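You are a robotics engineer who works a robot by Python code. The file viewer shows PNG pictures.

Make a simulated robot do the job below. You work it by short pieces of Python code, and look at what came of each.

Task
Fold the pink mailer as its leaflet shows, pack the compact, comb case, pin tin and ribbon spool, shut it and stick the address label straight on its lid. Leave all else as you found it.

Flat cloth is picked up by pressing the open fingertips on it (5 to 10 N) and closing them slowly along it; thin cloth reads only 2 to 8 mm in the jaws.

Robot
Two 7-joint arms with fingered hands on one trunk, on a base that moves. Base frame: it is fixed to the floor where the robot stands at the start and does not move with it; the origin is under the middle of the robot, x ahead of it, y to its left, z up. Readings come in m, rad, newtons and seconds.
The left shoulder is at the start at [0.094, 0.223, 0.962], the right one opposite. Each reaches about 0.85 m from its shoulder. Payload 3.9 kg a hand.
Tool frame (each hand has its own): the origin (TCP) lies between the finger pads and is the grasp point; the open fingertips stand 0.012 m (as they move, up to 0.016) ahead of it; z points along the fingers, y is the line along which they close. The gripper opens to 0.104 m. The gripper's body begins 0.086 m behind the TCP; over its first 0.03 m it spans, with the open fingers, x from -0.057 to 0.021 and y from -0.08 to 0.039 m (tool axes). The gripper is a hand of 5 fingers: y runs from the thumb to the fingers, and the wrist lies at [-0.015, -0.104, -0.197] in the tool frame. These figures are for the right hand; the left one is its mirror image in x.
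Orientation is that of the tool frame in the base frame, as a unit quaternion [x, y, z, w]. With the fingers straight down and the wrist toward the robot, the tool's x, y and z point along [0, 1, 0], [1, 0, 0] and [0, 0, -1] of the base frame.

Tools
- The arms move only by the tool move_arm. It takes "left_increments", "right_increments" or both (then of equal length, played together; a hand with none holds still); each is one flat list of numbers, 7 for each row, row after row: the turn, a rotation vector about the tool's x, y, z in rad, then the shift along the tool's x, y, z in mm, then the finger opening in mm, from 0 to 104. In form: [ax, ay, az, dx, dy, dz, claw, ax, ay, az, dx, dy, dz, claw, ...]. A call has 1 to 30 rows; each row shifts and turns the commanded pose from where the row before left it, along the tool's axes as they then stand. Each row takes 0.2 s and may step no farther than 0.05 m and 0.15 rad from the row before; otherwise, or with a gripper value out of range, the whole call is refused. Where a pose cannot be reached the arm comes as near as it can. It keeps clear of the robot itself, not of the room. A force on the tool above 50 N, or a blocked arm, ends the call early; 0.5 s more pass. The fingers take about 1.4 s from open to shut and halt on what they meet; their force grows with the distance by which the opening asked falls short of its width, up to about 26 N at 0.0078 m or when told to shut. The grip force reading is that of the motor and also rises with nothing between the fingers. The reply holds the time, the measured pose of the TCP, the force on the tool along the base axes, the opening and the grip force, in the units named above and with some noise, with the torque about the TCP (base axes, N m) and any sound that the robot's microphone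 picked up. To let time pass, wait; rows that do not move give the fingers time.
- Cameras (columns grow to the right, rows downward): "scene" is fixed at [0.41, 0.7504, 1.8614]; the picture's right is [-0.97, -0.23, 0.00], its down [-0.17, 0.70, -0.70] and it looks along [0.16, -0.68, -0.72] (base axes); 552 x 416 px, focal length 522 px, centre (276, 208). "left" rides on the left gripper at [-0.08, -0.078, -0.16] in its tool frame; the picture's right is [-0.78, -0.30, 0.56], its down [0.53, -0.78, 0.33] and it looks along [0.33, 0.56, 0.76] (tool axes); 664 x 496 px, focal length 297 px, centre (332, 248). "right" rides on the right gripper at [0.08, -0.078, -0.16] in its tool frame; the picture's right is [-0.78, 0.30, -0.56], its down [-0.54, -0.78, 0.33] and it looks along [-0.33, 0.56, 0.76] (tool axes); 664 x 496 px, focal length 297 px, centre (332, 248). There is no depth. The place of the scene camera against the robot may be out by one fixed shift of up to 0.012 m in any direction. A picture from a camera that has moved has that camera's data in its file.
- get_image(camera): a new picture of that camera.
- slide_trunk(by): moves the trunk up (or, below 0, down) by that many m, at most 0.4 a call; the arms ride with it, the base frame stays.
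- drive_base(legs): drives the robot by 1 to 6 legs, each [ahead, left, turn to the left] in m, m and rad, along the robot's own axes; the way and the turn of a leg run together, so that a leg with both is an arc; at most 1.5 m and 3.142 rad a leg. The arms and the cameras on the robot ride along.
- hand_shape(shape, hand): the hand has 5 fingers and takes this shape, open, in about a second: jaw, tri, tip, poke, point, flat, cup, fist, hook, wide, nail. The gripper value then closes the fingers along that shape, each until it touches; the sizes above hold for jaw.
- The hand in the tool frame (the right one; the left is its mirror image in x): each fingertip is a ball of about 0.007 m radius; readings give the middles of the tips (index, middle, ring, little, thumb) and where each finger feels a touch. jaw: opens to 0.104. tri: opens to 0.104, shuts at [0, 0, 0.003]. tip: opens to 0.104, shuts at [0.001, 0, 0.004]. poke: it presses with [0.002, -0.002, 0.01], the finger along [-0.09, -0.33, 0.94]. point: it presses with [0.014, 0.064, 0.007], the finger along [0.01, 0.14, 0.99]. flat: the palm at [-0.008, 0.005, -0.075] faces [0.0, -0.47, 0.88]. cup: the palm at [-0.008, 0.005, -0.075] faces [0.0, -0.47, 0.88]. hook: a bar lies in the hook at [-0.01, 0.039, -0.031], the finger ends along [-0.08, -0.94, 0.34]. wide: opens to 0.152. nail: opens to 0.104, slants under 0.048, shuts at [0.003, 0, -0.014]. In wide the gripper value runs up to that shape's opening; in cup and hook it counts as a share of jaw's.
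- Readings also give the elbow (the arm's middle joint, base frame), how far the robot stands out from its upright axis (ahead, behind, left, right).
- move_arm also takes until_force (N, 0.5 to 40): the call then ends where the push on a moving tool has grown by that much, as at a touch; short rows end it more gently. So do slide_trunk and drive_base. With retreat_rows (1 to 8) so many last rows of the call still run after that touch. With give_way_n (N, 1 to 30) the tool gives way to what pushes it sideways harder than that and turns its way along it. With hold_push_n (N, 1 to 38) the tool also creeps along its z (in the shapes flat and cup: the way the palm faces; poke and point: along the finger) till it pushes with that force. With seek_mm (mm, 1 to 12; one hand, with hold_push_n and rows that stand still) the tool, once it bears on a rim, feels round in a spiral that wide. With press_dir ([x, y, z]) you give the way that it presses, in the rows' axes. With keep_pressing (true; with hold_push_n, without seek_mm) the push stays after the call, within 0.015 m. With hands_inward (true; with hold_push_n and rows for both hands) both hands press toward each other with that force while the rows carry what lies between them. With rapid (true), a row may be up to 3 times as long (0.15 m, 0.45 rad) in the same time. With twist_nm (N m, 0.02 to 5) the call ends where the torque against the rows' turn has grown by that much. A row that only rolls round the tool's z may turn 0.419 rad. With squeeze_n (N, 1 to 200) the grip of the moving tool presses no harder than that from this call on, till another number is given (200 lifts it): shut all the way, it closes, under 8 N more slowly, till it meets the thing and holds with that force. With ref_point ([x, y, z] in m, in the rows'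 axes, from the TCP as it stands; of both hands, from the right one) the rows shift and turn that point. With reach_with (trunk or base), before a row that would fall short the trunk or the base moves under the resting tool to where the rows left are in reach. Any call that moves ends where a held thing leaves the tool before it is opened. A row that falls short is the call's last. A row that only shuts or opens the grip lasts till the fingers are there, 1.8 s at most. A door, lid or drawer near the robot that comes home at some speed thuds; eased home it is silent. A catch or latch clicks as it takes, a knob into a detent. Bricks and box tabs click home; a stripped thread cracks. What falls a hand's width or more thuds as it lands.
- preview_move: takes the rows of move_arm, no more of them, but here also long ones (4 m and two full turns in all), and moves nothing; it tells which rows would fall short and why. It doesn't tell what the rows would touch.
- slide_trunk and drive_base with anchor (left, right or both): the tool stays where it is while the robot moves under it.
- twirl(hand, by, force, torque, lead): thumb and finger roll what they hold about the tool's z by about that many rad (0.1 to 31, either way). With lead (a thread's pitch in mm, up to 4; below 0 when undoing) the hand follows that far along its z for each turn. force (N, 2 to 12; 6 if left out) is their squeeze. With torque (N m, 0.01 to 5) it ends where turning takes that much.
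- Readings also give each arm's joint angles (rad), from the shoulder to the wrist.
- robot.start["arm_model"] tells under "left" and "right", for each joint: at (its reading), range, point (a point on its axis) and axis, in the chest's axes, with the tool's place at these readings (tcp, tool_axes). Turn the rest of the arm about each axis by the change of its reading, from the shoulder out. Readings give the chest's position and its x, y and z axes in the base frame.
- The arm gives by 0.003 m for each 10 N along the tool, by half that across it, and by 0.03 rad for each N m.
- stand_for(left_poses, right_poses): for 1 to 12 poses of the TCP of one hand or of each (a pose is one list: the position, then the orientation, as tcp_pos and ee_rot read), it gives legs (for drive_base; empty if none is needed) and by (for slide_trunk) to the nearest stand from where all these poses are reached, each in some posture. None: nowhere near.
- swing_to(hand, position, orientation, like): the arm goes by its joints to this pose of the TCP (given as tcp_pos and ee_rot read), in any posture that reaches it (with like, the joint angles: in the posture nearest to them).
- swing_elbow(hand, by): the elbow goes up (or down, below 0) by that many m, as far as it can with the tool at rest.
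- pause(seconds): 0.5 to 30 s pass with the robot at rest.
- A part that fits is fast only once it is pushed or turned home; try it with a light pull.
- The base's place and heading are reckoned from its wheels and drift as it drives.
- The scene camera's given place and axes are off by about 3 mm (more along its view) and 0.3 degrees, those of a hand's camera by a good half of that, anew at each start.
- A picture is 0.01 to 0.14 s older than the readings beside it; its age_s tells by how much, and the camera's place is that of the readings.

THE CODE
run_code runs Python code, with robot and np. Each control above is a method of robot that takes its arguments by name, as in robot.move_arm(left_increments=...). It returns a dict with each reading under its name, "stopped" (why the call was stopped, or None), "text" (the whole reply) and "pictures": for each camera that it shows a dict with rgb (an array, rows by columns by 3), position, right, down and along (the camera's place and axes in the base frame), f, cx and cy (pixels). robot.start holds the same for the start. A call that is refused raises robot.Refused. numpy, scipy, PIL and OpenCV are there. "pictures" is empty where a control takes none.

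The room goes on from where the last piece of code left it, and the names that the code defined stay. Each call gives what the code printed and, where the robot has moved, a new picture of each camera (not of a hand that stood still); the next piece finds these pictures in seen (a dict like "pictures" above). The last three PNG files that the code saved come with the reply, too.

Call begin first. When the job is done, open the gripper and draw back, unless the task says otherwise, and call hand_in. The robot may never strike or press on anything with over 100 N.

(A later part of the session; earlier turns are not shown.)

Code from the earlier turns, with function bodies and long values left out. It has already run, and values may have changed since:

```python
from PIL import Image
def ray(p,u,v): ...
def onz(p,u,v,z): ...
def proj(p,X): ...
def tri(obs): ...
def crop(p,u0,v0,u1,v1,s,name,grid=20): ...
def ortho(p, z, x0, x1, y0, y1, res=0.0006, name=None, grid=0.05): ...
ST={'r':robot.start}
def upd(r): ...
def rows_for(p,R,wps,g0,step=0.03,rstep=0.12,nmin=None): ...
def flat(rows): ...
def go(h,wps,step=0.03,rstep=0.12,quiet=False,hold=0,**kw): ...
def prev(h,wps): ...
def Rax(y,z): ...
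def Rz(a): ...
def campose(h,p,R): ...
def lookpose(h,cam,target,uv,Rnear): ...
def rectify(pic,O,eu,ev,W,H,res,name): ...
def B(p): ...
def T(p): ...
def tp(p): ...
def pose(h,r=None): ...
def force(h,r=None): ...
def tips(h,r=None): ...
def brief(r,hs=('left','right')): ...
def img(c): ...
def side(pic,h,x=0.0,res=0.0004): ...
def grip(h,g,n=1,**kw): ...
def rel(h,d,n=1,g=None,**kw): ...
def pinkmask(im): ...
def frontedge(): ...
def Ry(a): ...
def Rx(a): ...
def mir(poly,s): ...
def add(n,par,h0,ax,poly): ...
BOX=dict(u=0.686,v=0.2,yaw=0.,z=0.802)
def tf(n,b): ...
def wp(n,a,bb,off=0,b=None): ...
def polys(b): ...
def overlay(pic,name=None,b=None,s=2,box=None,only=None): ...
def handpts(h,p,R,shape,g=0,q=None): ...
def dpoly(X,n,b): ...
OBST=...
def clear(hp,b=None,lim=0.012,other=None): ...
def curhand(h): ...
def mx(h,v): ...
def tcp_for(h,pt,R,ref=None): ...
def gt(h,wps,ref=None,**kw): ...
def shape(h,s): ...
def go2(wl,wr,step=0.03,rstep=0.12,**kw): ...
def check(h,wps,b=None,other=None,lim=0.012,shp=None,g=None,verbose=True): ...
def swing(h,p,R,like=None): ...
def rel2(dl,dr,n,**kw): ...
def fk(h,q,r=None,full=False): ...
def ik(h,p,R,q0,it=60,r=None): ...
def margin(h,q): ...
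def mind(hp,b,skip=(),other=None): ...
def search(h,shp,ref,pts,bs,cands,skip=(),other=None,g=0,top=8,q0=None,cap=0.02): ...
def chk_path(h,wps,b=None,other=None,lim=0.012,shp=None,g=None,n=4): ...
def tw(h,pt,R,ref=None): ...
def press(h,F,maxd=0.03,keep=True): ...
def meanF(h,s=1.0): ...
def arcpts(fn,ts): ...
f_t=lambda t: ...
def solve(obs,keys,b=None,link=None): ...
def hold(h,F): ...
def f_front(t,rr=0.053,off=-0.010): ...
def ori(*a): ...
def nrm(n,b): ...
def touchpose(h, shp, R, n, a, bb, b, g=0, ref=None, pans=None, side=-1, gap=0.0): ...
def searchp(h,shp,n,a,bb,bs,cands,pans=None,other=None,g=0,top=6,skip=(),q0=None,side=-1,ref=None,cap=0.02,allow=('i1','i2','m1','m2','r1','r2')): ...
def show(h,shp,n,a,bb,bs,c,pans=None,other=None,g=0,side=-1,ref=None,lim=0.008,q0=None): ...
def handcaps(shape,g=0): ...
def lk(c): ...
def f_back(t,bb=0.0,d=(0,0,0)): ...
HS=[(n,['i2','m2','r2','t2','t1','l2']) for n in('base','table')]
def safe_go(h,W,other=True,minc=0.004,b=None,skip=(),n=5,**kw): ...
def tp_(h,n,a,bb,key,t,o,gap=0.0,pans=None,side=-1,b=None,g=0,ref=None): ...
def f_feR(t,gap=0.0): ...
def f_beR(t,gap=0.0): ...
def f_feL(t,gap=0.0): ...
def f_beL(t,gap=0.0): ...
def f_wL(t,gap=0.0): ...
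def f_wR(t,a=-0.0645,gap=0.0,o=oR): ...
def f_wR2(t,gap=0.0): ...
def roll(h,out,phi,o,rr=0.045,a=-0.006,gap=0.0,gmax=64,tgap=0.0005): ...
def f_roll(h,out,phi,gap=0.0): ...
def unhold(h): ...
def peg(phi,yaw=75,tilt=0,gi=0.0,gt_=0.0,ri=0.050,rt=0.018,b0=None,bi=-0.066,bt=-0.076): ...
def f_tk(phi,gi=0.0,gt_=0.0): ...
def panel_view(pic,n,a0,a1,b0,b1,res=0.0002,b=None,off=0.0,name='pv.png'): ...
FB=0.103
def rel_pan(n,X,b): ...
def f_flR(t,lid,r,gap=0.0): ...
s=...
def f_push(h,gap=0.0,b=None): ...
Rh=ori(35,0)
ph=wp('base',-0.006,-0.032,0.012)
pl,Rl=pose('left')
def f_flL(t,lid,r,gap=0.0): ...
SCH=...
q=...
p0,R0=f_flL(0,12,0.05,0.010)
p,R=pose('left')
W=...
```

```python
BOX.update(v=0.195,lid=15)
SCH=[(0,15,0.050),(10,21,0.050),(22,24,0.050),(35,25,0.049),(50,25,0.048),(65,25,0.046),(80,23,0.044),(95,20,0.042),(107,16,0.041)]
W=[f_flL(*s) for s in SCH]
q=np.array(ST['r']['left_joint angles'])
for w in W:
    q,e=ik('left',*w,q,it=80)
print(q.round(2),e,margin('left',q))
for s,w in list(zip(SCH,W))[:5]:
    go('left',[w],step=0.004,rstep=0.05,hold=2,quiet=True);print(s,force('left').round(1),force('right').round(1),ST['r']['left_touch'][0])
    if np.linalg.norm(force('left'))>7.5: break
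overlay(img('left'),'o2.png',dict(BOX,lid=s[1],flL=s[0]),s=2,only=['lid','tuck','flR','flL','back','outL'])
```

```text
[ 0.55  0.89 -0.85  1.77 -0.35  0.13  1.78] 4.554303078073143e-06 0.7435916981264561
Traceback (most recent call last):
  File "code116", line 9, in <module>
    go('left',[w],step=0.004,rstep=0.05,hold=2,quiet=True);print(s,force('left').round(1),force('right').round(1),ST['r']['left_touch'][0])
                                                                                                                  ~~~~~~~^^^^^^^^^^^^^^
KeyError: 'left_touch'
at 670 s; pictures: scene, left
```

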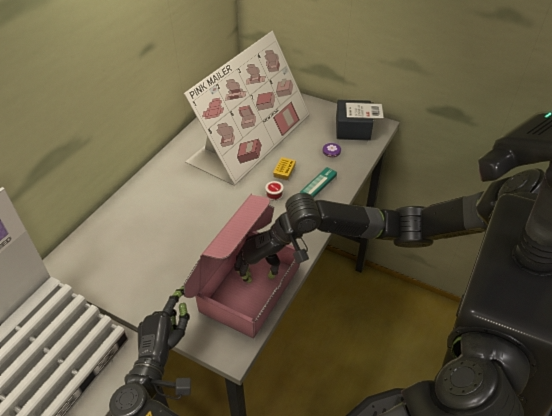

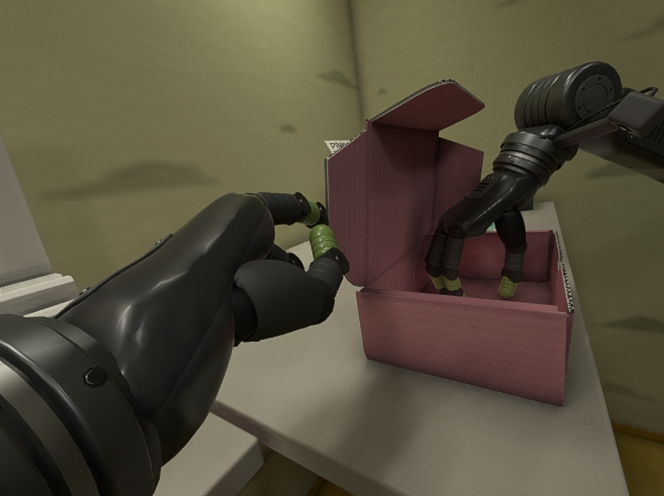

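```python
for s,w in list(zip(SCH,W))[1:5]:
    go('left',[w],step=0.004,rstep=0.05,hold=2,quiet=True);print(s,force('left').round(1),force('right').round(1),ST['r'].get('left_touch'))
    if np.linalg.norm(force('left'))>7.5: break
pl=img('left');overlay(pl,'o2.png',dict(BOX,lid=s[1],flL=s[0]),s=2,only=['lid','tuck','flR','flL','back','outL'])
```

```text
(10, 21, 0.05) [1.1 0.1 0. ] [-2.8 -1.9 26.2] [[-0.0177, 0.0603, 0.0012], None, None, None, None]
(22, 24, 0.05) [ 2.2 -0.6  0.6] [-1.4 -0.7 26.4] [[-0.0168, 0.0599, 0.0017], None, None, None, None]
(35, 25, 0.049) [4.9 0.7 0.7] [-3.  -1.3 26.1] [[-0.0172, 0.0603, 0.0032], None, None, None, None]
(50, 25, 0.048) [4.6 1.8 0. ] [-3.4 -1.2 27. ] [[-0.0167, 0.0635, 0.0038], None, None, None, None]
at 676 s; pictures: scene, left, o2.png
```

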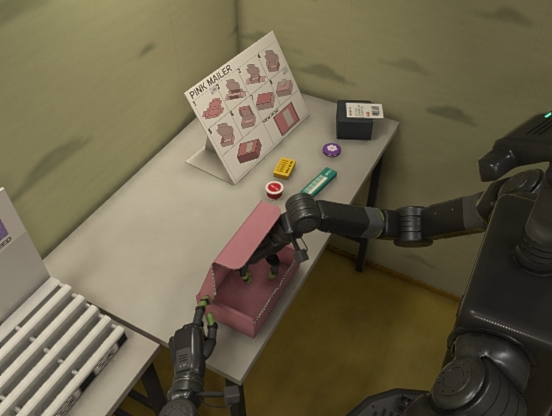

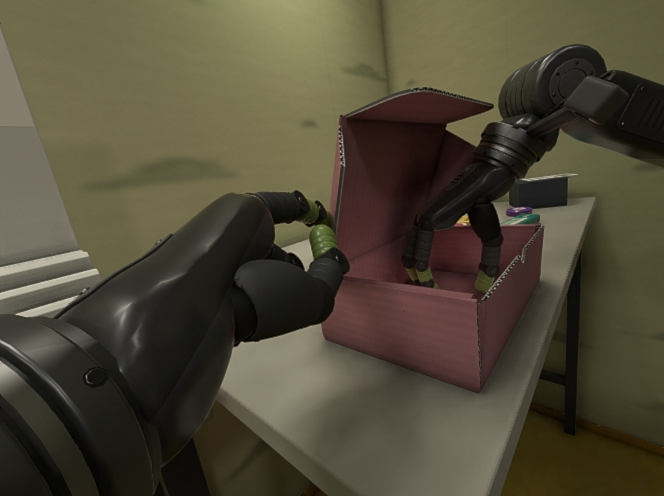

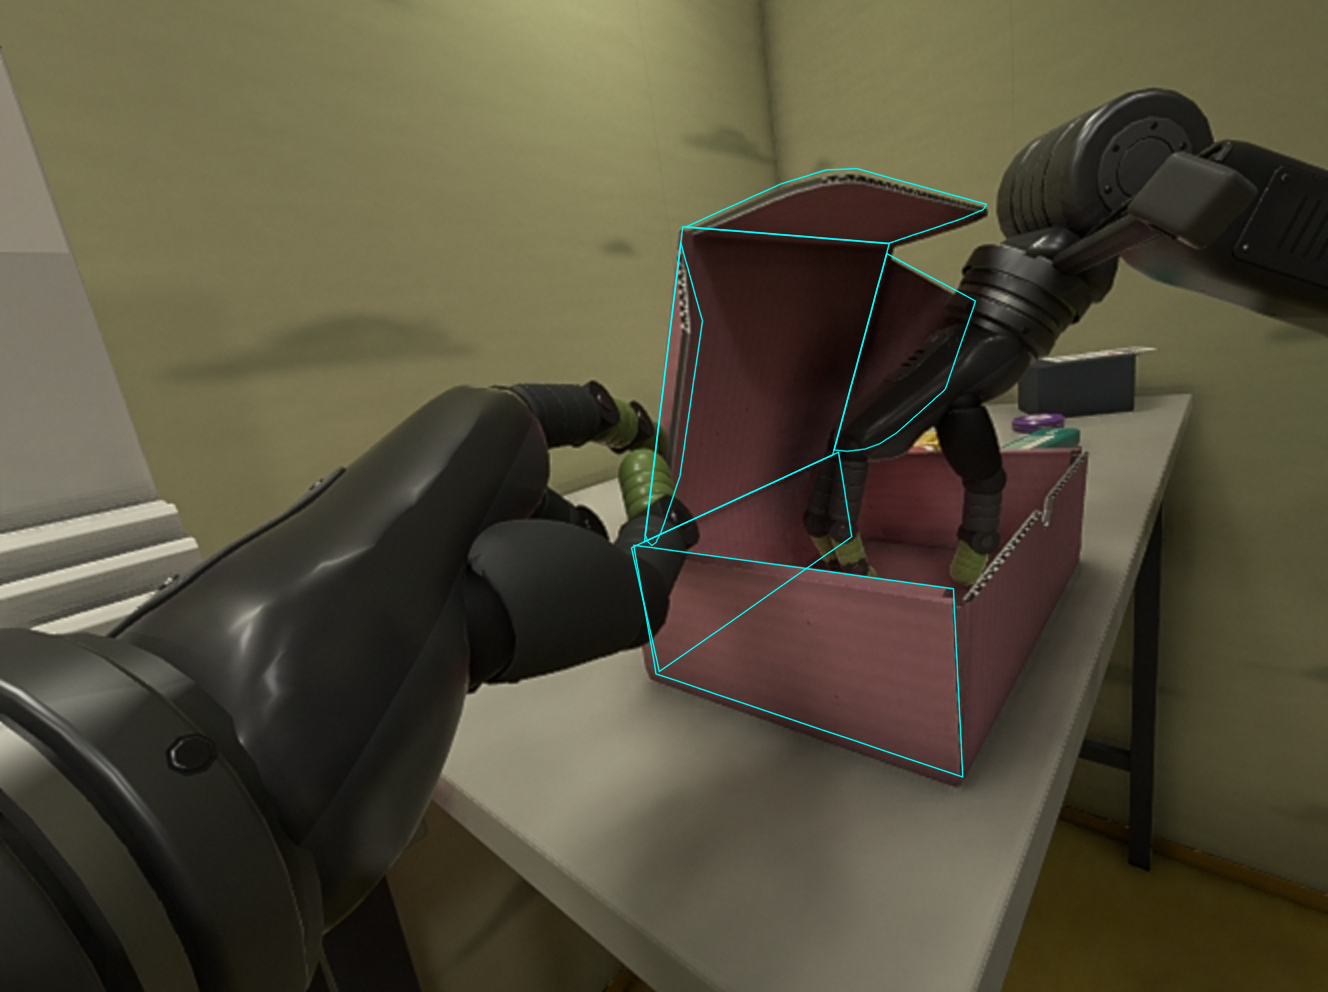

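```python
for s in [(65,24,0.046),(80,22,0.044),(95,19,0.042),(107,16,0.041)]:
    go('left',[f_flL(*s)],step=0.004,rstep=0.05,hold=2,quiet=True);print(s,force('left').round(1),force('right').round(1),ST['r'].get('left_touch'))
    if np.linalg.norm(force('left'))>7.5: break
print(ST['r']['left_joint angles'])
pl=img('left');overlay(pl,'o2.png',dict(BOX,lid=s[1],flL=s[0]),s=2,only=['lid','tuck','flR','flL','back','outL'])
```

```text
(65, 24, 0.046) [2.2 3.6 1.2] [-1.9 -1.4 25.9] [[-0.0186, 0.0665, 0.0049], None, None, None, None]
(80, 22, 0.044) [-0.1  2.   1. ] [-1.9 -0.9 25.5] [[-0.0193, 0.0677, 0.0056], None, None, None, None]
(95, 19, 0.042) [-1.3  2.2 -0.1] [-1.6 -1.7 25.6] [[-0.0184, 0.0683, 0.0056], None, None, None, None]
(107, 16, 0.041) [0.3 1.6 0.4] [-1.8 -0.5 26.2] [[-0.0188, 0.0666, 0.0065], None, None, None, None]
[0.553, 0.899, -0.855, 1.782, -0.344, 0.117, 1.768]
at 682 s; pictures: scene, left, o2.png
```

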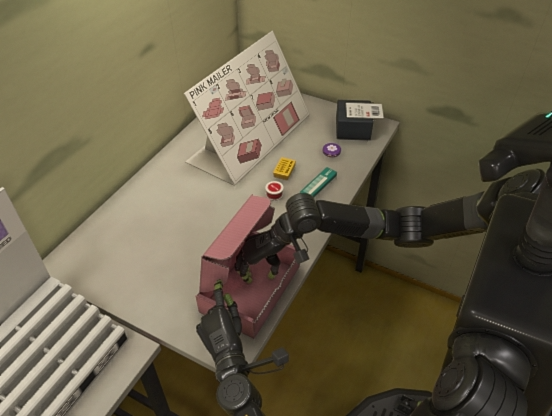

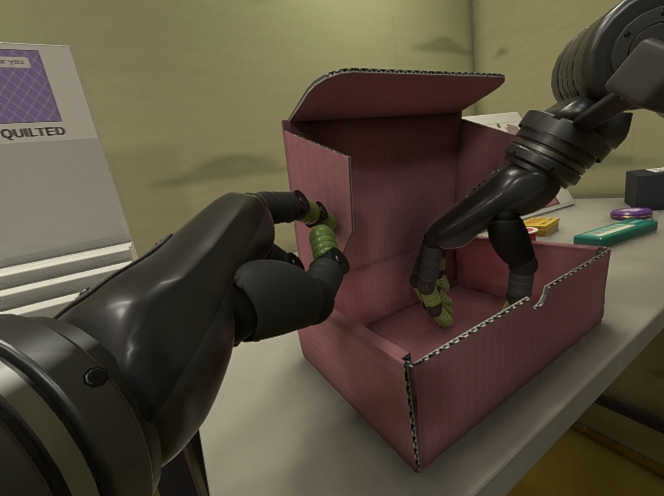

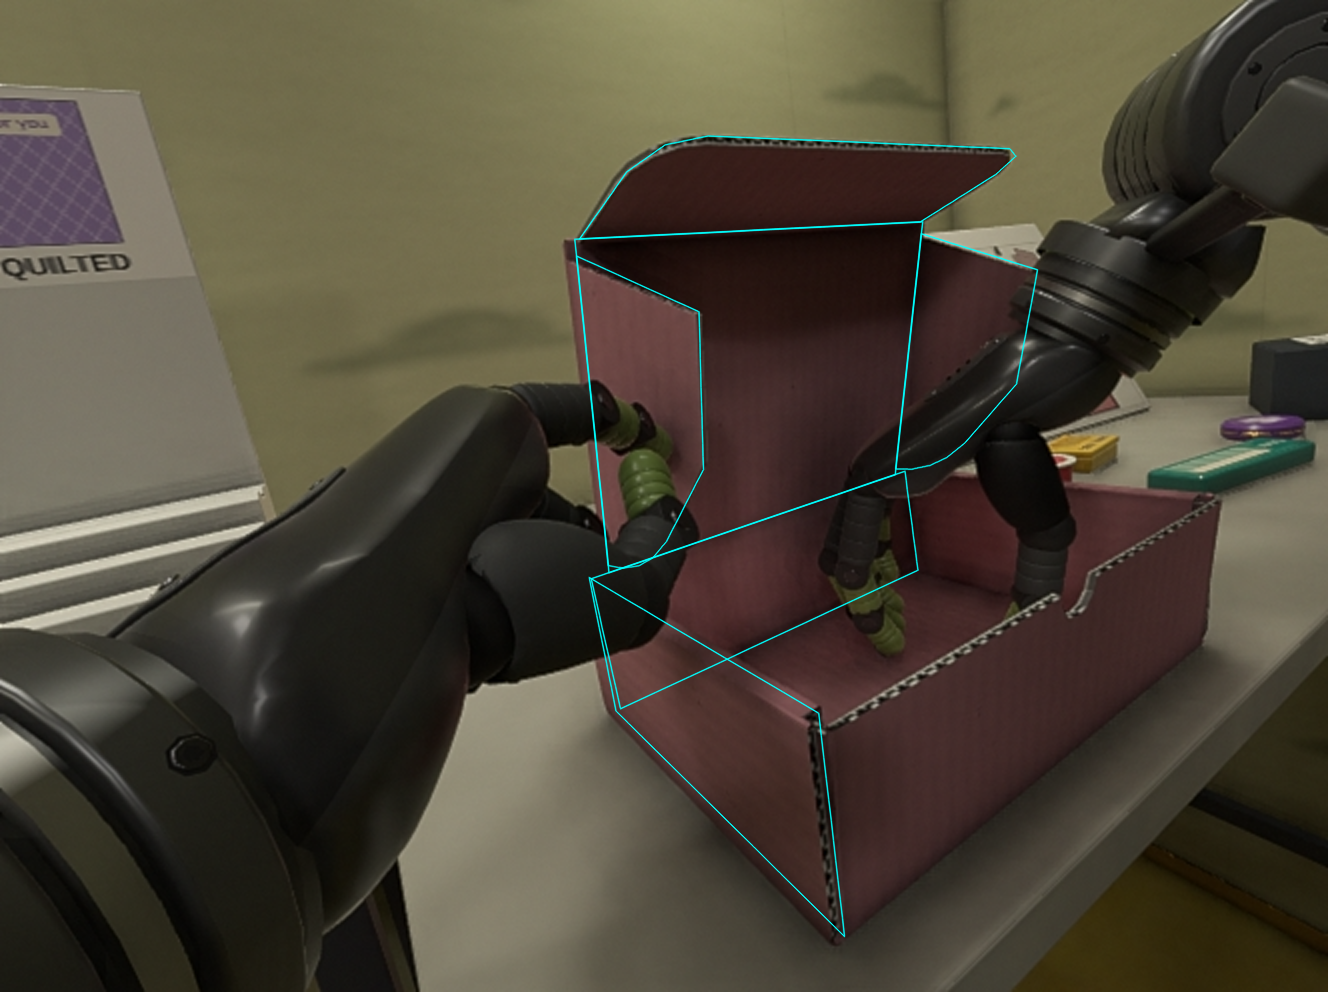

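```python
W=[f_flL(90,15,0.043),f_flL(72,15,0.045),f_flL(65,15,0.046,0.008)]
go('left',W,step=0.006,rstep=0.06,hold=1)
p,R=pose('left');go('left',[(p+np.array([-0.01,0.025,0.0]),R)],step=0.01,hold=4)
BOX.update(lid=15,flL=75)
pl=img('left');overlay(pl,'o2.png',BOX,s=2,only=['lid','tuck','flR','flL','back','outL'])
bs=[dict(BOX,lid=l) for l in (15,-3,-20)]
c=[((y,p,r),)*2 for y in (-10,-25,-40) for p in (50,65,80) for r in (-40,-15,10)]
res=searchp('left','point','lid',0.245,0.06,bs,c,other=curhand('right'),top=8,side=1)
```

```text
left p [0.6137 0.3602 0.8865] y [ 0.65 -0.36  0.67] z [ 0.16 -0.8  -0.58] F [-0.7 -0.3 -0.5] gap 0.0959 gf 0.0
   right_still pressing with: 26 | right_touch: [[0.0096, 0.0274, 0.0126], -, -, -, [0.0038, -0.0329, 0.0122]]
left p [0.6028 0.3846 0.8878] y [ 0.65 -0.36  0.67] z [ 0.16 -0.8  -0.58] F [ 0.7 -0.2  0. ] gap 0.0959 gf 0.1
   left_mean force: [0.19, 0.05, 0.19] | right_mean force: [-2.61, -0.34, 25.53] | right_still pressing with: 26 | right_touch: [[0.0103, 0.0267, 0.0117], -, -, -, [0.0039, -0.0335, 0.0122]]
((-25, 50, -15), (-25, 50, -15)) 0.5 -9 flL/r0@2 i2 i2 i2 [ 0.8   0.61 -1.06  1.79 -0.43 -0.72  1.54]
((-25, 50, -40), (-25, 50, -40)) 0.49 -9 OTHER/cam@2 i2 i2 i2 [ 0.72  0.38 -0.95  1.81 -0.45 -1.09  1.67]
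((-40, 50, 10), (-40, 50, 10)) 0.78 -9 flL/t1@2 i2 i2 i2 [ 0.94  0.72 -1.05  1.46 -0.64  0.19  1.57]
((-10, 50, 10), (-10, 50, 10)) 0.49 -9 flL/r0@2 i2 i2 i2 [ 0.96  0.67 -1.26  1.8  -0.46 -0.77  1.4 ]
((-40, 50, -40), (-40, 50, -40)) 0.47 -10 flL/l0@1 i2 i2 i2 [ 0.84  0.61 -1.07  1.82 -0.25 -0.77  1.74]
((-40, 65, -15), (-40, 65, -15)) 0.76 -10 flL/m0@2 i2 i2 i2 [ 0.48  0.37 -0.51  1.5  -0.48  0.09  1.25]
((-25, 50, 10), (-25, 50, 10)) 0.59 -10 flL/m0@0 i2 i2 i2 [ 1.01  0.76 -1.26  1.68 -0.52 -0.33  1.53]
at 685 s; pictures: scene, left, o2.png
```

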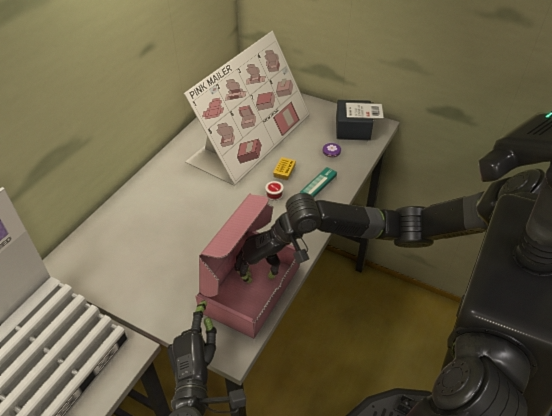

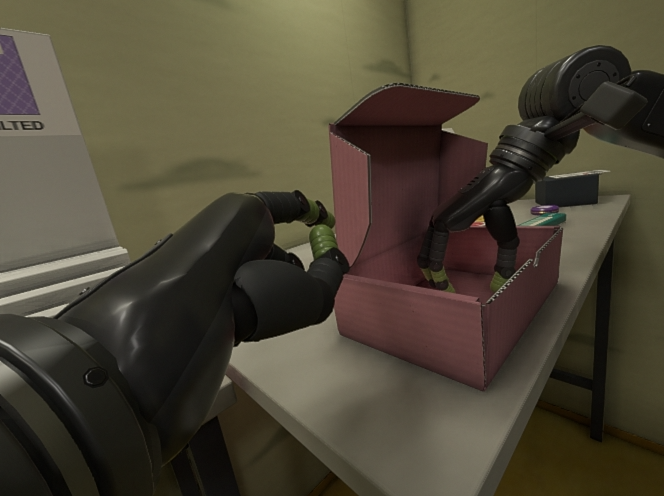

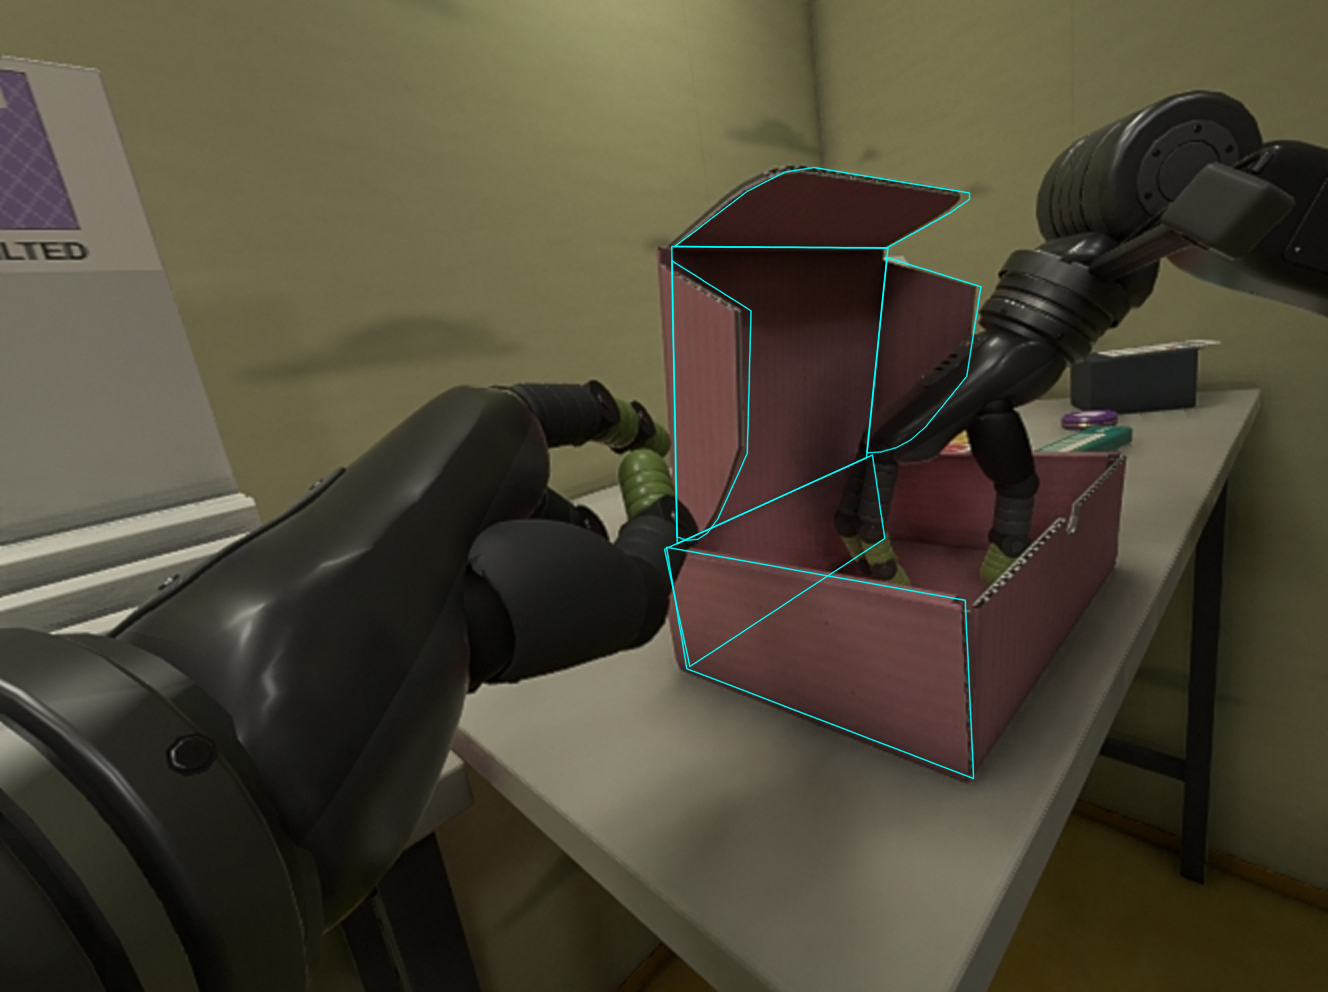

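```python
BOX.update(flL=73,lid=14.5)
def f_lb(l,o,gap=0.0,bb=0.062,tk=None):
    b=dict(BOX,lid=l,tuck=tk or BOX['tuck']);R=ori(*o);E=wp('tuck',0.353,bb,0,b)
    ref=mx('left',np.array([0.014,0.063,-0.014]))
    p=E-R.apply(ref)-np.array([0.03,0,0]);hp=handpts('left',p,R,'point',0);X=hp[1].copy()
    for _ in range(30):
        d=dpoly(X,'tuck',b)-hp[2];i=d.argmin()
        if abs(d[i]-gap)<3e-4:break
        X[:,0]+=d[i]-gap;p=p+np.array([d[i]-gap,0,0])
    return p,R,hp[0][i],b
for o in [(-30,20,0),(-45,25,0),(-45,25,-25),(-60,30,-25),(-30,35,0),(-70,40,-35)]:
    q=np.array(ST['r']['left_joint angles']);out_=[]
    for l in (14.5,-3,-22):
        p,R,part,b=f_lb(l,o);q,e=ik('left',p,R,q,it=100);m=mind(handpts('left',p,R,'point',0,q),b,[('tuck',['i1','i2'])],curhand('right'))
        out_.append((str(part),round(e,3),round(float(margin('left',q)),2),round(m[0]*1000),m[1]))
    print(o,out_,q.round(2))
```

```text
(-30, 20, 0) [('i1', np.float64(0.0), 0.03, 22, 'tuck/i0'), ('i1', np.float64(0.0), 0.02, 22, 'tuck/i0'), ('i1', np.float64(0.0), 0.02, 22, 'tuck/i0')] [ 2.35  0.48 -2.55  1.78  0.59 -0.22  1.74]
(-45, 25, 0) [('i1', np.float64(0.0), 0.02, 19, 'tuck/i0'), ('i1', np.float64(0.0), 0.08, 19, 'tuck/i0'), ('i1', np.float64(0.0), 0.18, 19, 'tuck/i0')] [ 2.17  0.64 -2.38  1.63 -0.15  0.08  2.13]
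(-45, 25, -25) [('i1', np.float64(0.0), 0.23, 21, 'tuck/i0'), ('i1', np.float64(0.0), 0.27, 21, 'tuck/i0'), ('i1', np.float64(0.0), 0.25, 21, 'tuck/i0')] [ 2.19  0.62 -2.32  1.85  0.59 -0.43  1.79]
(-60, 30, -25) [('i1', np.float64(0.0), 0.09, 18, 'tuck/i0'), ('i1', np.float64(0.0), 0.14, 18, 'tuck/i0'), ('i1', np.float64(0.0), 0.24, 18, 'tuck/i0')] [ 2.11  0.69 -2.32  1.69 -0.17 -0.03  2.33]
(-30, 35, 0) [('i2', np.float64(0.0), 0.24, 21, 'tuck/i0'), ('i2', np.float64(0.0), 0.41, 23, 'tuck/i0'), ('i2', np.float64(0.0), 0.58, 24, 'tuck/i0')] [ 1.85  0.8  -1.99  1.87  0.21 -0.49  1.59]
(-70, 40, -35) [('i1', np.float64(0.0), 0.42, 15, 'tuck/i0'), ('i1', np.float64(0.0), 0.49, 15, 'tuck/i0'), ('i1', np.float64(0.0), 0.6, 10, 'flL/l1')] [ 1.79  0.82 -1.97  1.65 -0.28  0.05  2.33]
at 685 s; pictures: none, as the robot has not moved
```

```python
o=(-42,33,-15)
p0,R0=f_lb(14.5,o,0.012)[:2]
p,R=pose('left')
W=[(p+np.array([-0.05,0.02,0.07]),R),(p0+np.array([-0.02,0.06,0.0]),R0),(p0,R0)]
safe_go('left',W,step=0.022,hold=1)
print(ST['r']['left_joint angles'])
for l in (8,-2,-12,-20):
    w=f_lb(l,o)[:2]
    go('left',[w],step=0.007,hold=2,quiet=True);print(l,force('left').round(1),ST['r'].get('left_touch'))
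    if np.linalg.norm(force('left'))>5: break
ps=img('scene');overlay(ps,'o1.png',dict(BOX,lid=l),s=4,box=(160,150,340,350),only=['lid','tuck','flL'])
```

```text
left p [0.5482 0.2877 0.9846] y [ 0.78 -0.35  0.52] z [ 0.4  -0.37 -0.84] F [ 0.8 -0.1  0. ] gap 0.0959 gf 0.1
   right_still pressing with: 26 | right_touch: [[0.0107, 0.0271, 0.0124], -, -, -, [0.0035, -0.033, 0.0117]]
[1.447, 1.049, -1.567, 2.318, 0.305, -0.759, 1.403]
8 [0.4 0.1 0. ] [[-0.0122, 0.0681, -0.0065], None, None, None, None]
-2 [-0.4 -0.2 -0.9] [[-0.0106, 0.0673, -0.0128], None, None, None, None]
-12 [ 0.   0.  -0.9] [[-0.0094, 0.0677, -0.0149], None, None, None, None]
-20 [-1.1  0.6 -1. ] [[-0.0106, 0.0707, -0.0031], None, None, None, None]
at 696 s; pictures: scene, left, o1.png
```

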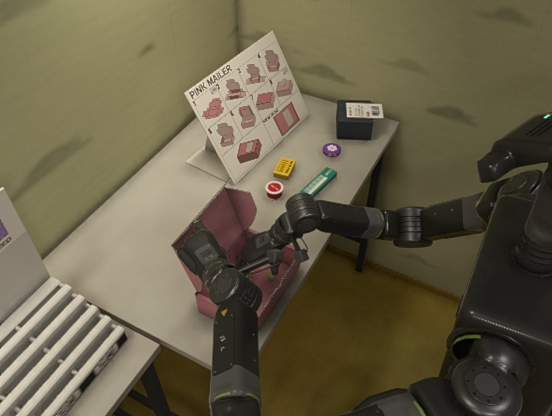

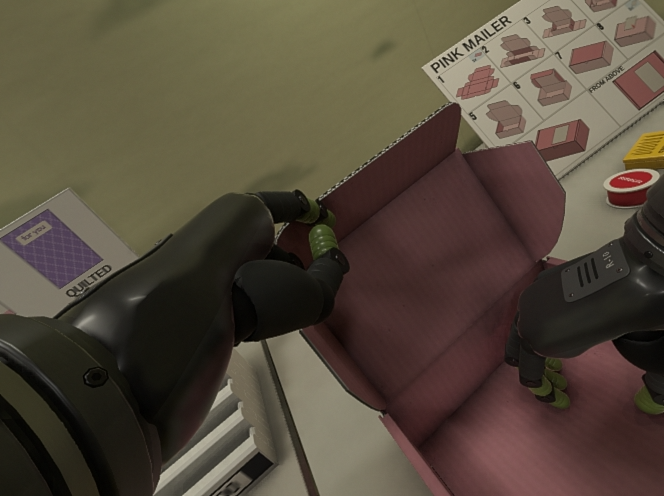

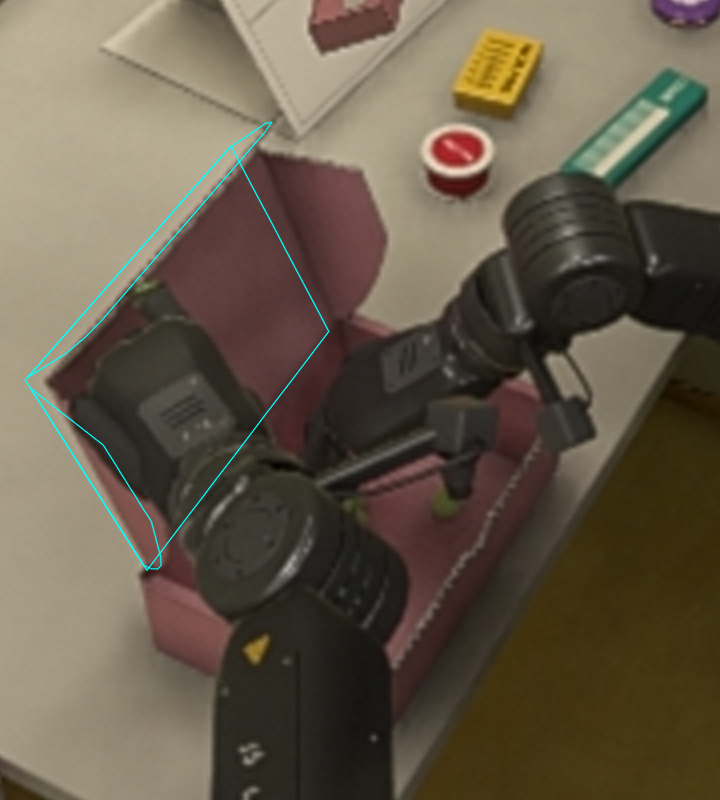

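```python
W=[f_lb(l,o)[:2] for l in (-10,0,8)]+[f_lb(14,o,0.015)[:2]]
go('left',W,step=0.01,hold=2)
p,R=pose('left')
go('left',[(p+np.array([-0.03,0.10,0.0]),ori(-60,45,-25))],step=0.02,hold=3)
pl=img('left');overlay(pl,'o2.png',dict(BOX,lid=0),s=2,only=['lid','tuck','flR','flL','back','outL'])
```

```text
left p [0.5433 0.2855 0.9828] y [ 0.77 -0.35  0.53] z [ 0.4  -0.37 -0.84] F [ 0.2 -0.1 -0.4] gap 0.0959 gf 0.0
   left_mean force: [-0.02, 0.13, -0.11] | right_mean force: [-1.85, -0.31, 25.4] | right_still pressing with: 26 | right_touch: [[0.0098, 0.0269, 0.0115], -, -, -, [0.0044, -0.0323, 0.0116]]
left p [0.5125 0.3838 0.9851] y [ 0.69 -0.34  0.64] z [ 0.36 -0.61 -0.71] F [0.4 0.2 0.2] gap 0.0959 gf 0.0
   left_mean force: [0.02, 0.32, -0.09] | right_mean force: [-1.99, -0.83, 25.31] | right_still pressing with: 26 | right_touch: [[0.0098, 0.0273, 0.0119], -, -, -, [0.0036, -0.0335, 0.0121]]
at 703 s; pictures: scene, left, o2.png
```

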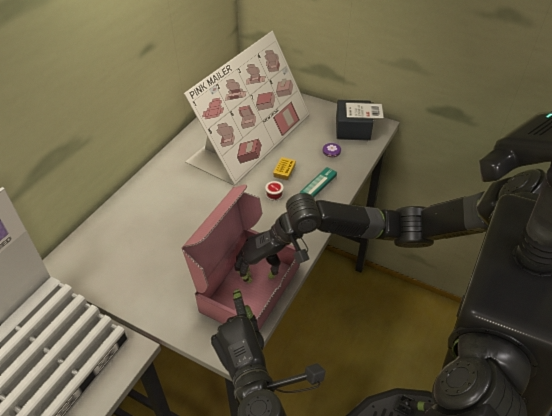

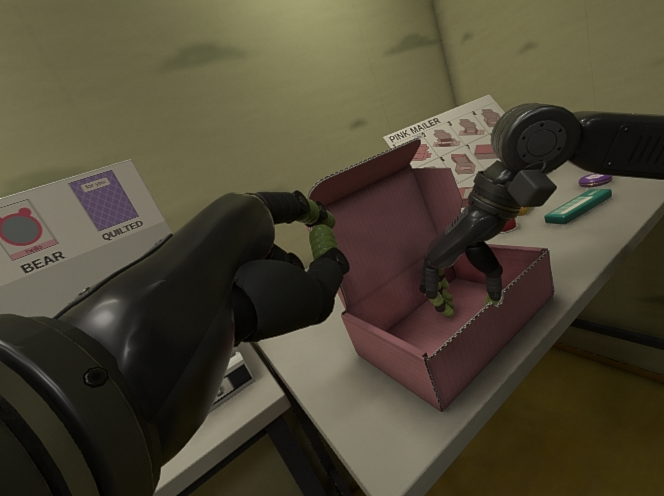

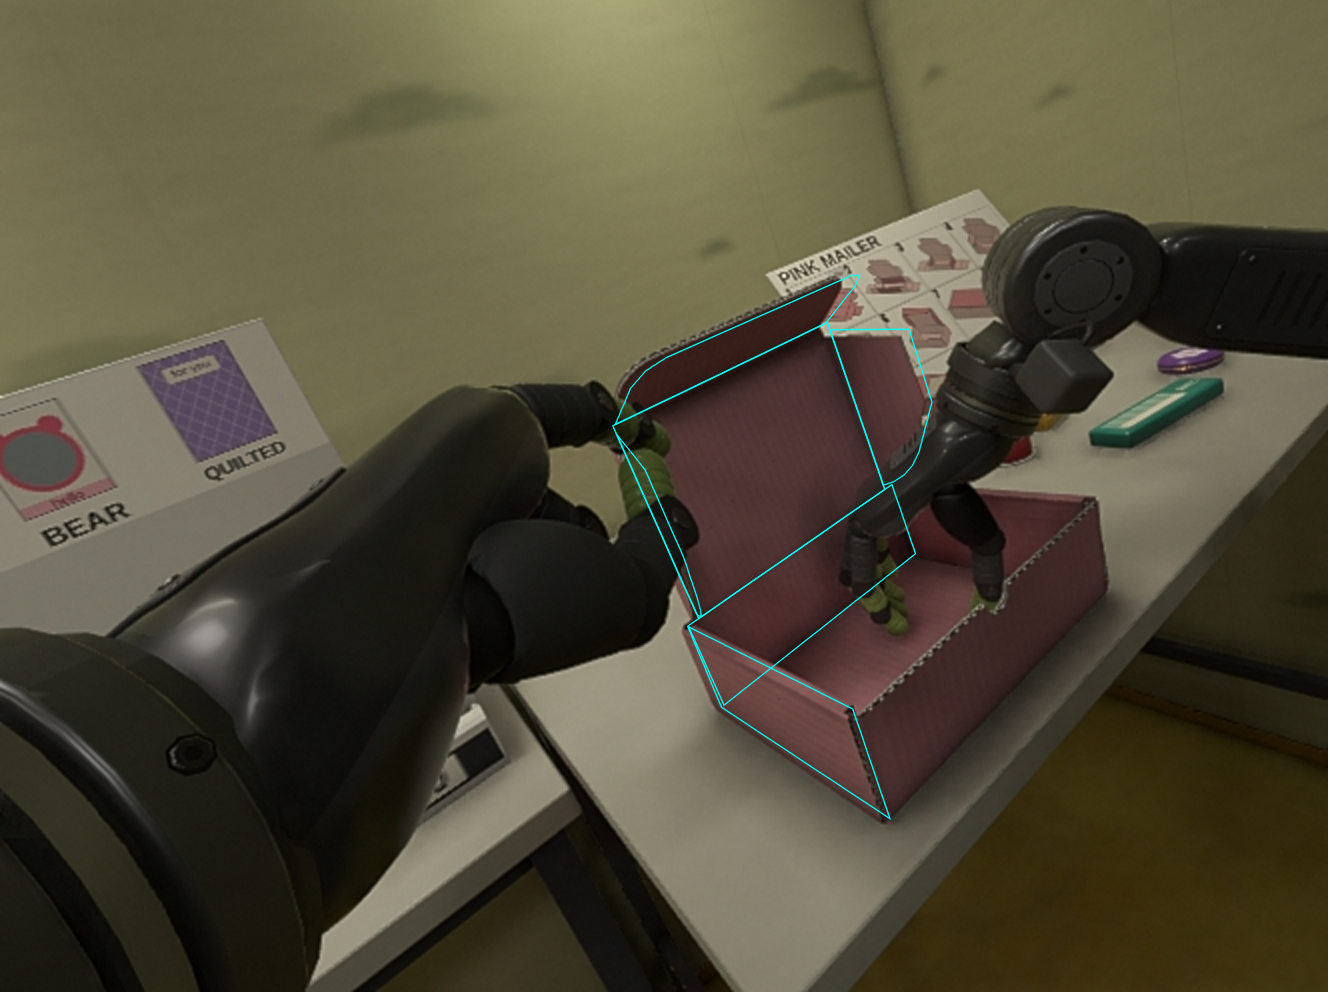

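```python
BOX.update(lid=-3,tuck=59,v=0.196)
unhold('right')
p,R=pose('right')
safe_go('right',[(p+np.array([-0.004,0,0.04]),R),(p+np.array([-0.03,0,0.085]),R),(p+np.array([-0.09,-0.08,0.11]),R)],step=0.02,minc=0.003)
grip('right',90,4)
pc,Rc=lookpose('right',np.array([0.56,-0.14,1.12]),[0.68,-0.22,0.81],(200,200),ori(0,0))
print(pc,Rc.apply([0,1,0]),Rc.apply([0,0,1]))
q,e=ik('right',pc,Rc,ST['r']['right_joint angles'],it=100);print(q.round(2),e,margin('right',q),mind(handpts('right',pc,Rc,'jaw',90,q),BOX))
```

```text
right p [0.5211 0.082  0.9326] y [0.82 0.57 0.  ] z [ 0.01 -0.   -1.  ] F [0.3 0.4 0.4] gap 0.041 gf 0.1
[ 0.5985 -0.2732  0.9826] [ 0.9769 -0.1719 -0.1272] [-0.1716 -0.2755 -0.9458]
[ 0.9   0.84 -0.27  1.62  0.56 -1.8   0.12] 2.8784767082837575e-05 0.20642168518389314 (np.float64(0.13081302923165988), 'leaflet/i0')
at 710 s; pictures: scene, right
```

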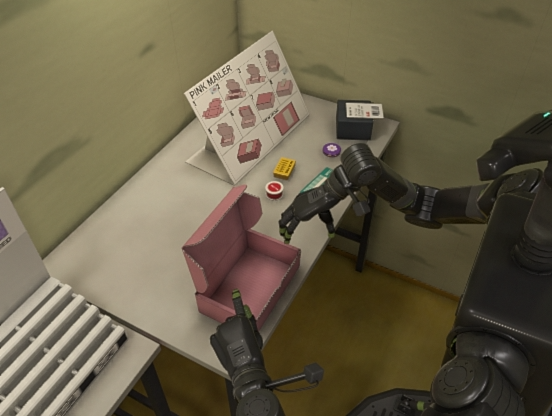

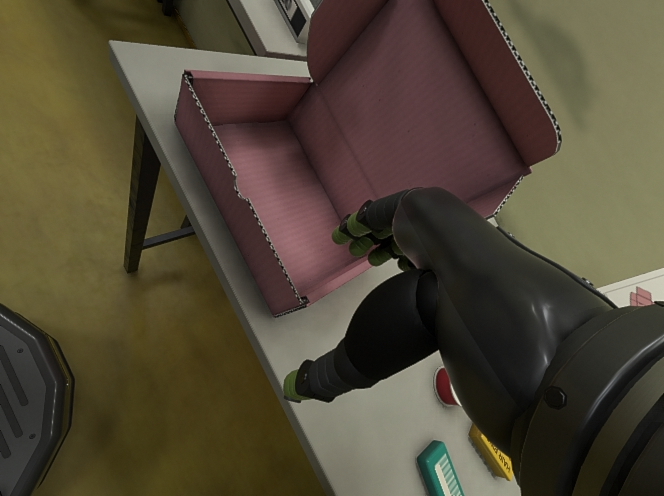

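```python
OBST['disp']=([0.55,-0.58,0.8],[0.72,-0.44,0.91])
OBST['compact']=([0.605,-0.405,0.8],[0.68,-0.33,0.83])
pc,Rc=lookpose('right',np.array([0.56,-0.16,1.10]),[0.68,-0.19,0.81],(215,215),ori(0,0))
safe_go('right',[(np.array([0.55,-0.08,0.99]),ori(15,0)),(pc,Rc)],step=0.035,hold=3)
V1=img('right')
pc,Rc=lookpose('right',np.array([0.55,-0.33,1.11]),[0.67,-0.30,0.81],(215,215),ori(0,0))
print(pc)
safe_go('right',[(pc,Rc)],step=0.035,hold=3)
V2=img('right')
Image.fromarray(V1['rgb']).resize((1328,992),Image.BICUBIC).save('v1.png');Image.fromarray(V2['rgb']).resize((1328,992),Image.BICUBIC).save('v2.png')
```

```text
right p [ 0.6138 -0.2643  0.9395] y [ 0.99 -0.07 -0.11] z [-0.12 -0.11 -0.99] F [-0.4 -0.5  0. ] gap 0.0895 gf 0.0
   left_mean force: [0.07, -0.05, -0.08] | right_mean force: [-0.06, -0.34, -0.07]
[ 0.6089 -0.3997  0.9375]
right p [ 0.6099 -0.3989  0.9381] y [ 0.99  0.03 -0.13] z [-0.13  0.05 -0.99] F [-0.2  0.3 -0.3] gap 0.0895 gf 0.0
   left_mean force: [-0.06, 0.17, -0.2] | right_mean force: [0.02, -0.52, -0.28]
at 715 s; pictures: scene, right, v1.png, v2.png
```

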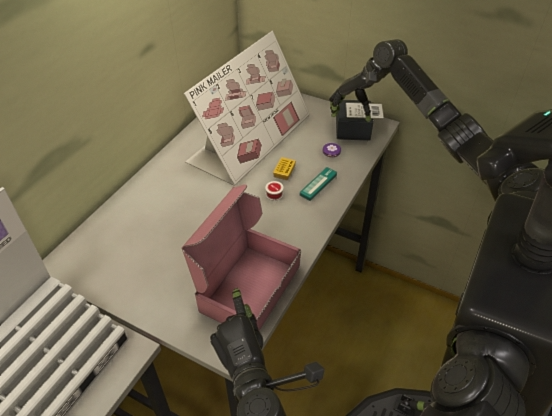

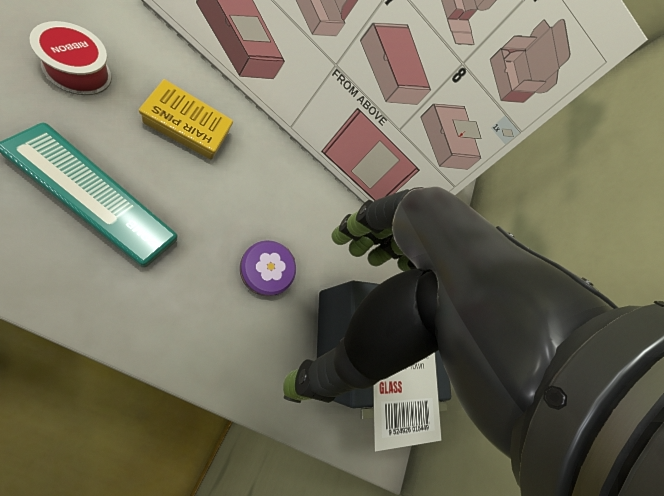

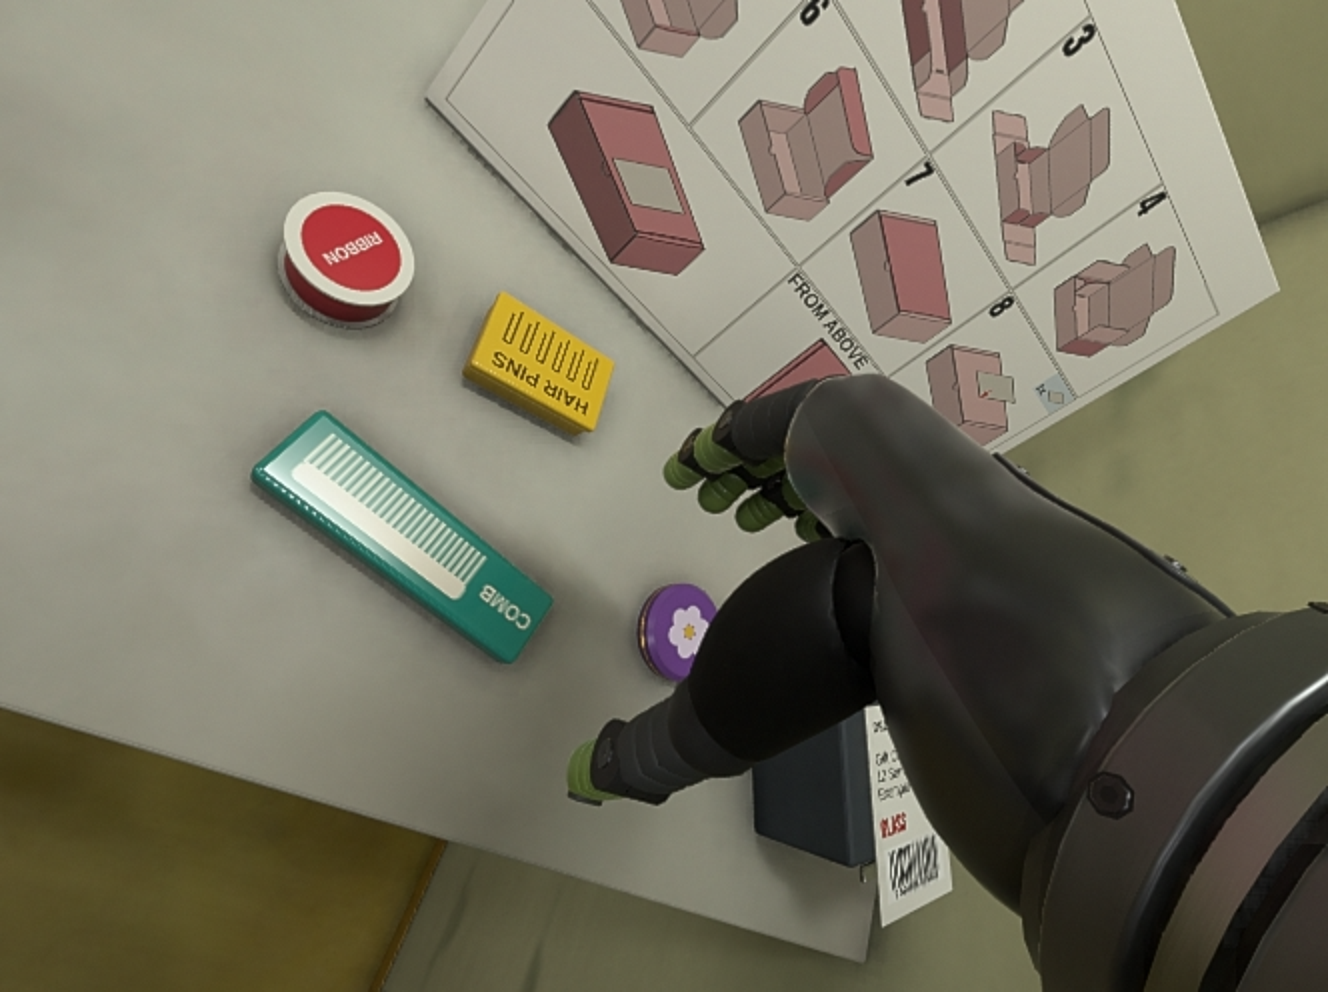

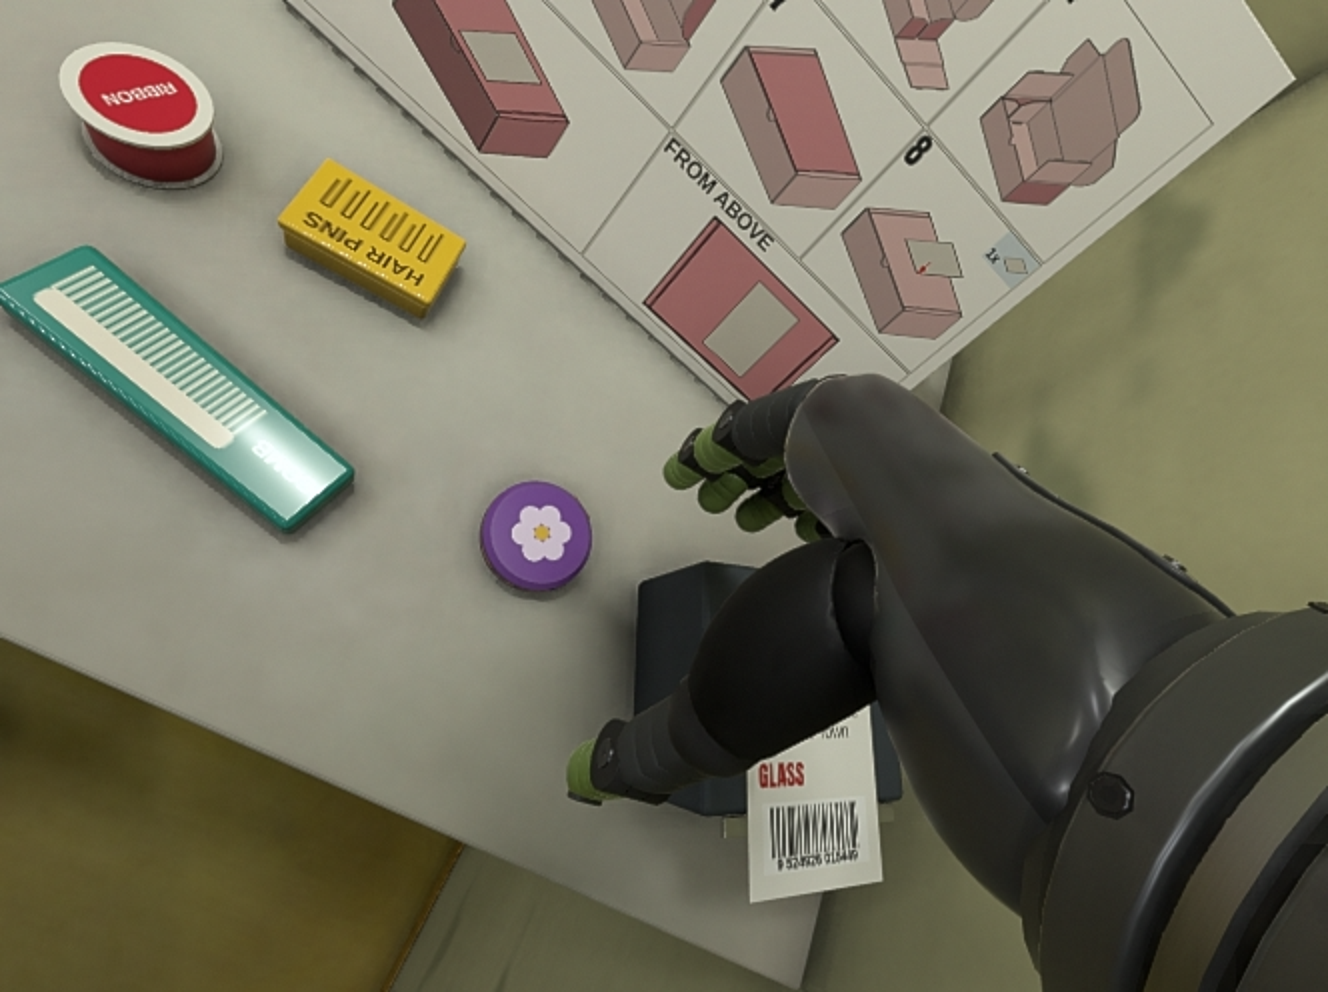

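```python
def T2(a,b_): return tri([(V1,(a[0]+.5)/2-.5,(a[1]+.5)/2-.5),(V2,(b_[0]+.5)/2-.5,(b_[1]+.5)/2-.5)])
pts={'flower':((689,632),(542,533)),'spooltop':((350,248),(138,95)),
'tin1':((502,292),(329,158)),'tin2':((616,362),(467,240)),'tin3':((594,431),(430,308)),'tin4':((466,362),(277,220)),
'comb1':((324,409),(88,246)),'comb2':((554,600),(354,472)),'comb3':((512,663),(289,527)),
'lab1':((883,926),(751,902)),'lab2':((954,889),(882,880))}
for k,(a,b_) in pts.items(): print(k,T2(a,b_))
```

```text
flower (array([ 0.654 , -0.3741,  0.8184]), [array([ 0.1, -0.2]), array([-0.2,  0.2])])
spooltop (array([ 0.7243, -0.1222,  0.8293]), [array([ 0.2, -0.3]), array([-0.2,  0.3])])
tin1 (array([ 0.7616, -0.1849,  0.8236]), [array([ 0.4, -0.6]), array([-0.4,  0.7])])
tin2 (array([ 0.7716, -0.2576,  0.8248]), [array([ 0.2, -0.3]), array([-0.2,  0.3])])
tin3 (array([ 0.7261, -0.2649,  0.8208]), [array([-0.2,  0.3]), array([ 0.2, -0.3])])
tin4 (array([ 0.7171, -0.1888,  0.8193]), [array([ 0.5, -0.7]), array([-0.5,  0.7])])
comb1 (array([ 0.6572, -0.151 ,  0.8187]), [array([-0.1,  0.2]), array([ 0.2, -0.2])])
comb2 (array([ 0.6321, -0.2854,  0.8183]), [array([-0.1,  0.1]), array([ 0.1, -0.1])])
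comb3 (array([ 0.5965, -0.2789,  0.8178]), [array([ 0.4, -0.7]), array([-0.5,  0.6])])
lab1 (array([ 0.545 , -0.5162,  0.8784]), [array([-0.1,  0.1]), array([ 0. , -0.2])])
lab2 (array([ 0.576 , -0.5827,  0.8803]), [array([-0.1,  0.3]), array([ 0.1, -0.5])])
at 715 s; pictures: none, as the robot has not moved
```

```python
a=ortho(V1,0.8175,0.57,0.80,-0.43,-0.07,0.0004,None,0.02);b_=ortho(V2,0.8175,0.57,0.80,-0.43,-0.07,0.0004,None,0.02)
Image.fromarray(np.vstack([a,b_])).save('o1.png')
a=ortho(V1,0.8293,0.68,0.77,-0.17,-0.07,0.0002,None,0.01);b_=ortho(V2,0.8293,0.68,0.77,-0.17,-0.07,0.0002,None,0.01)
Image.fromarray(np.hstack([a,b_])).save('o2.png')
```

```text
at 715 s; pictures: o1.png, o2.png
```

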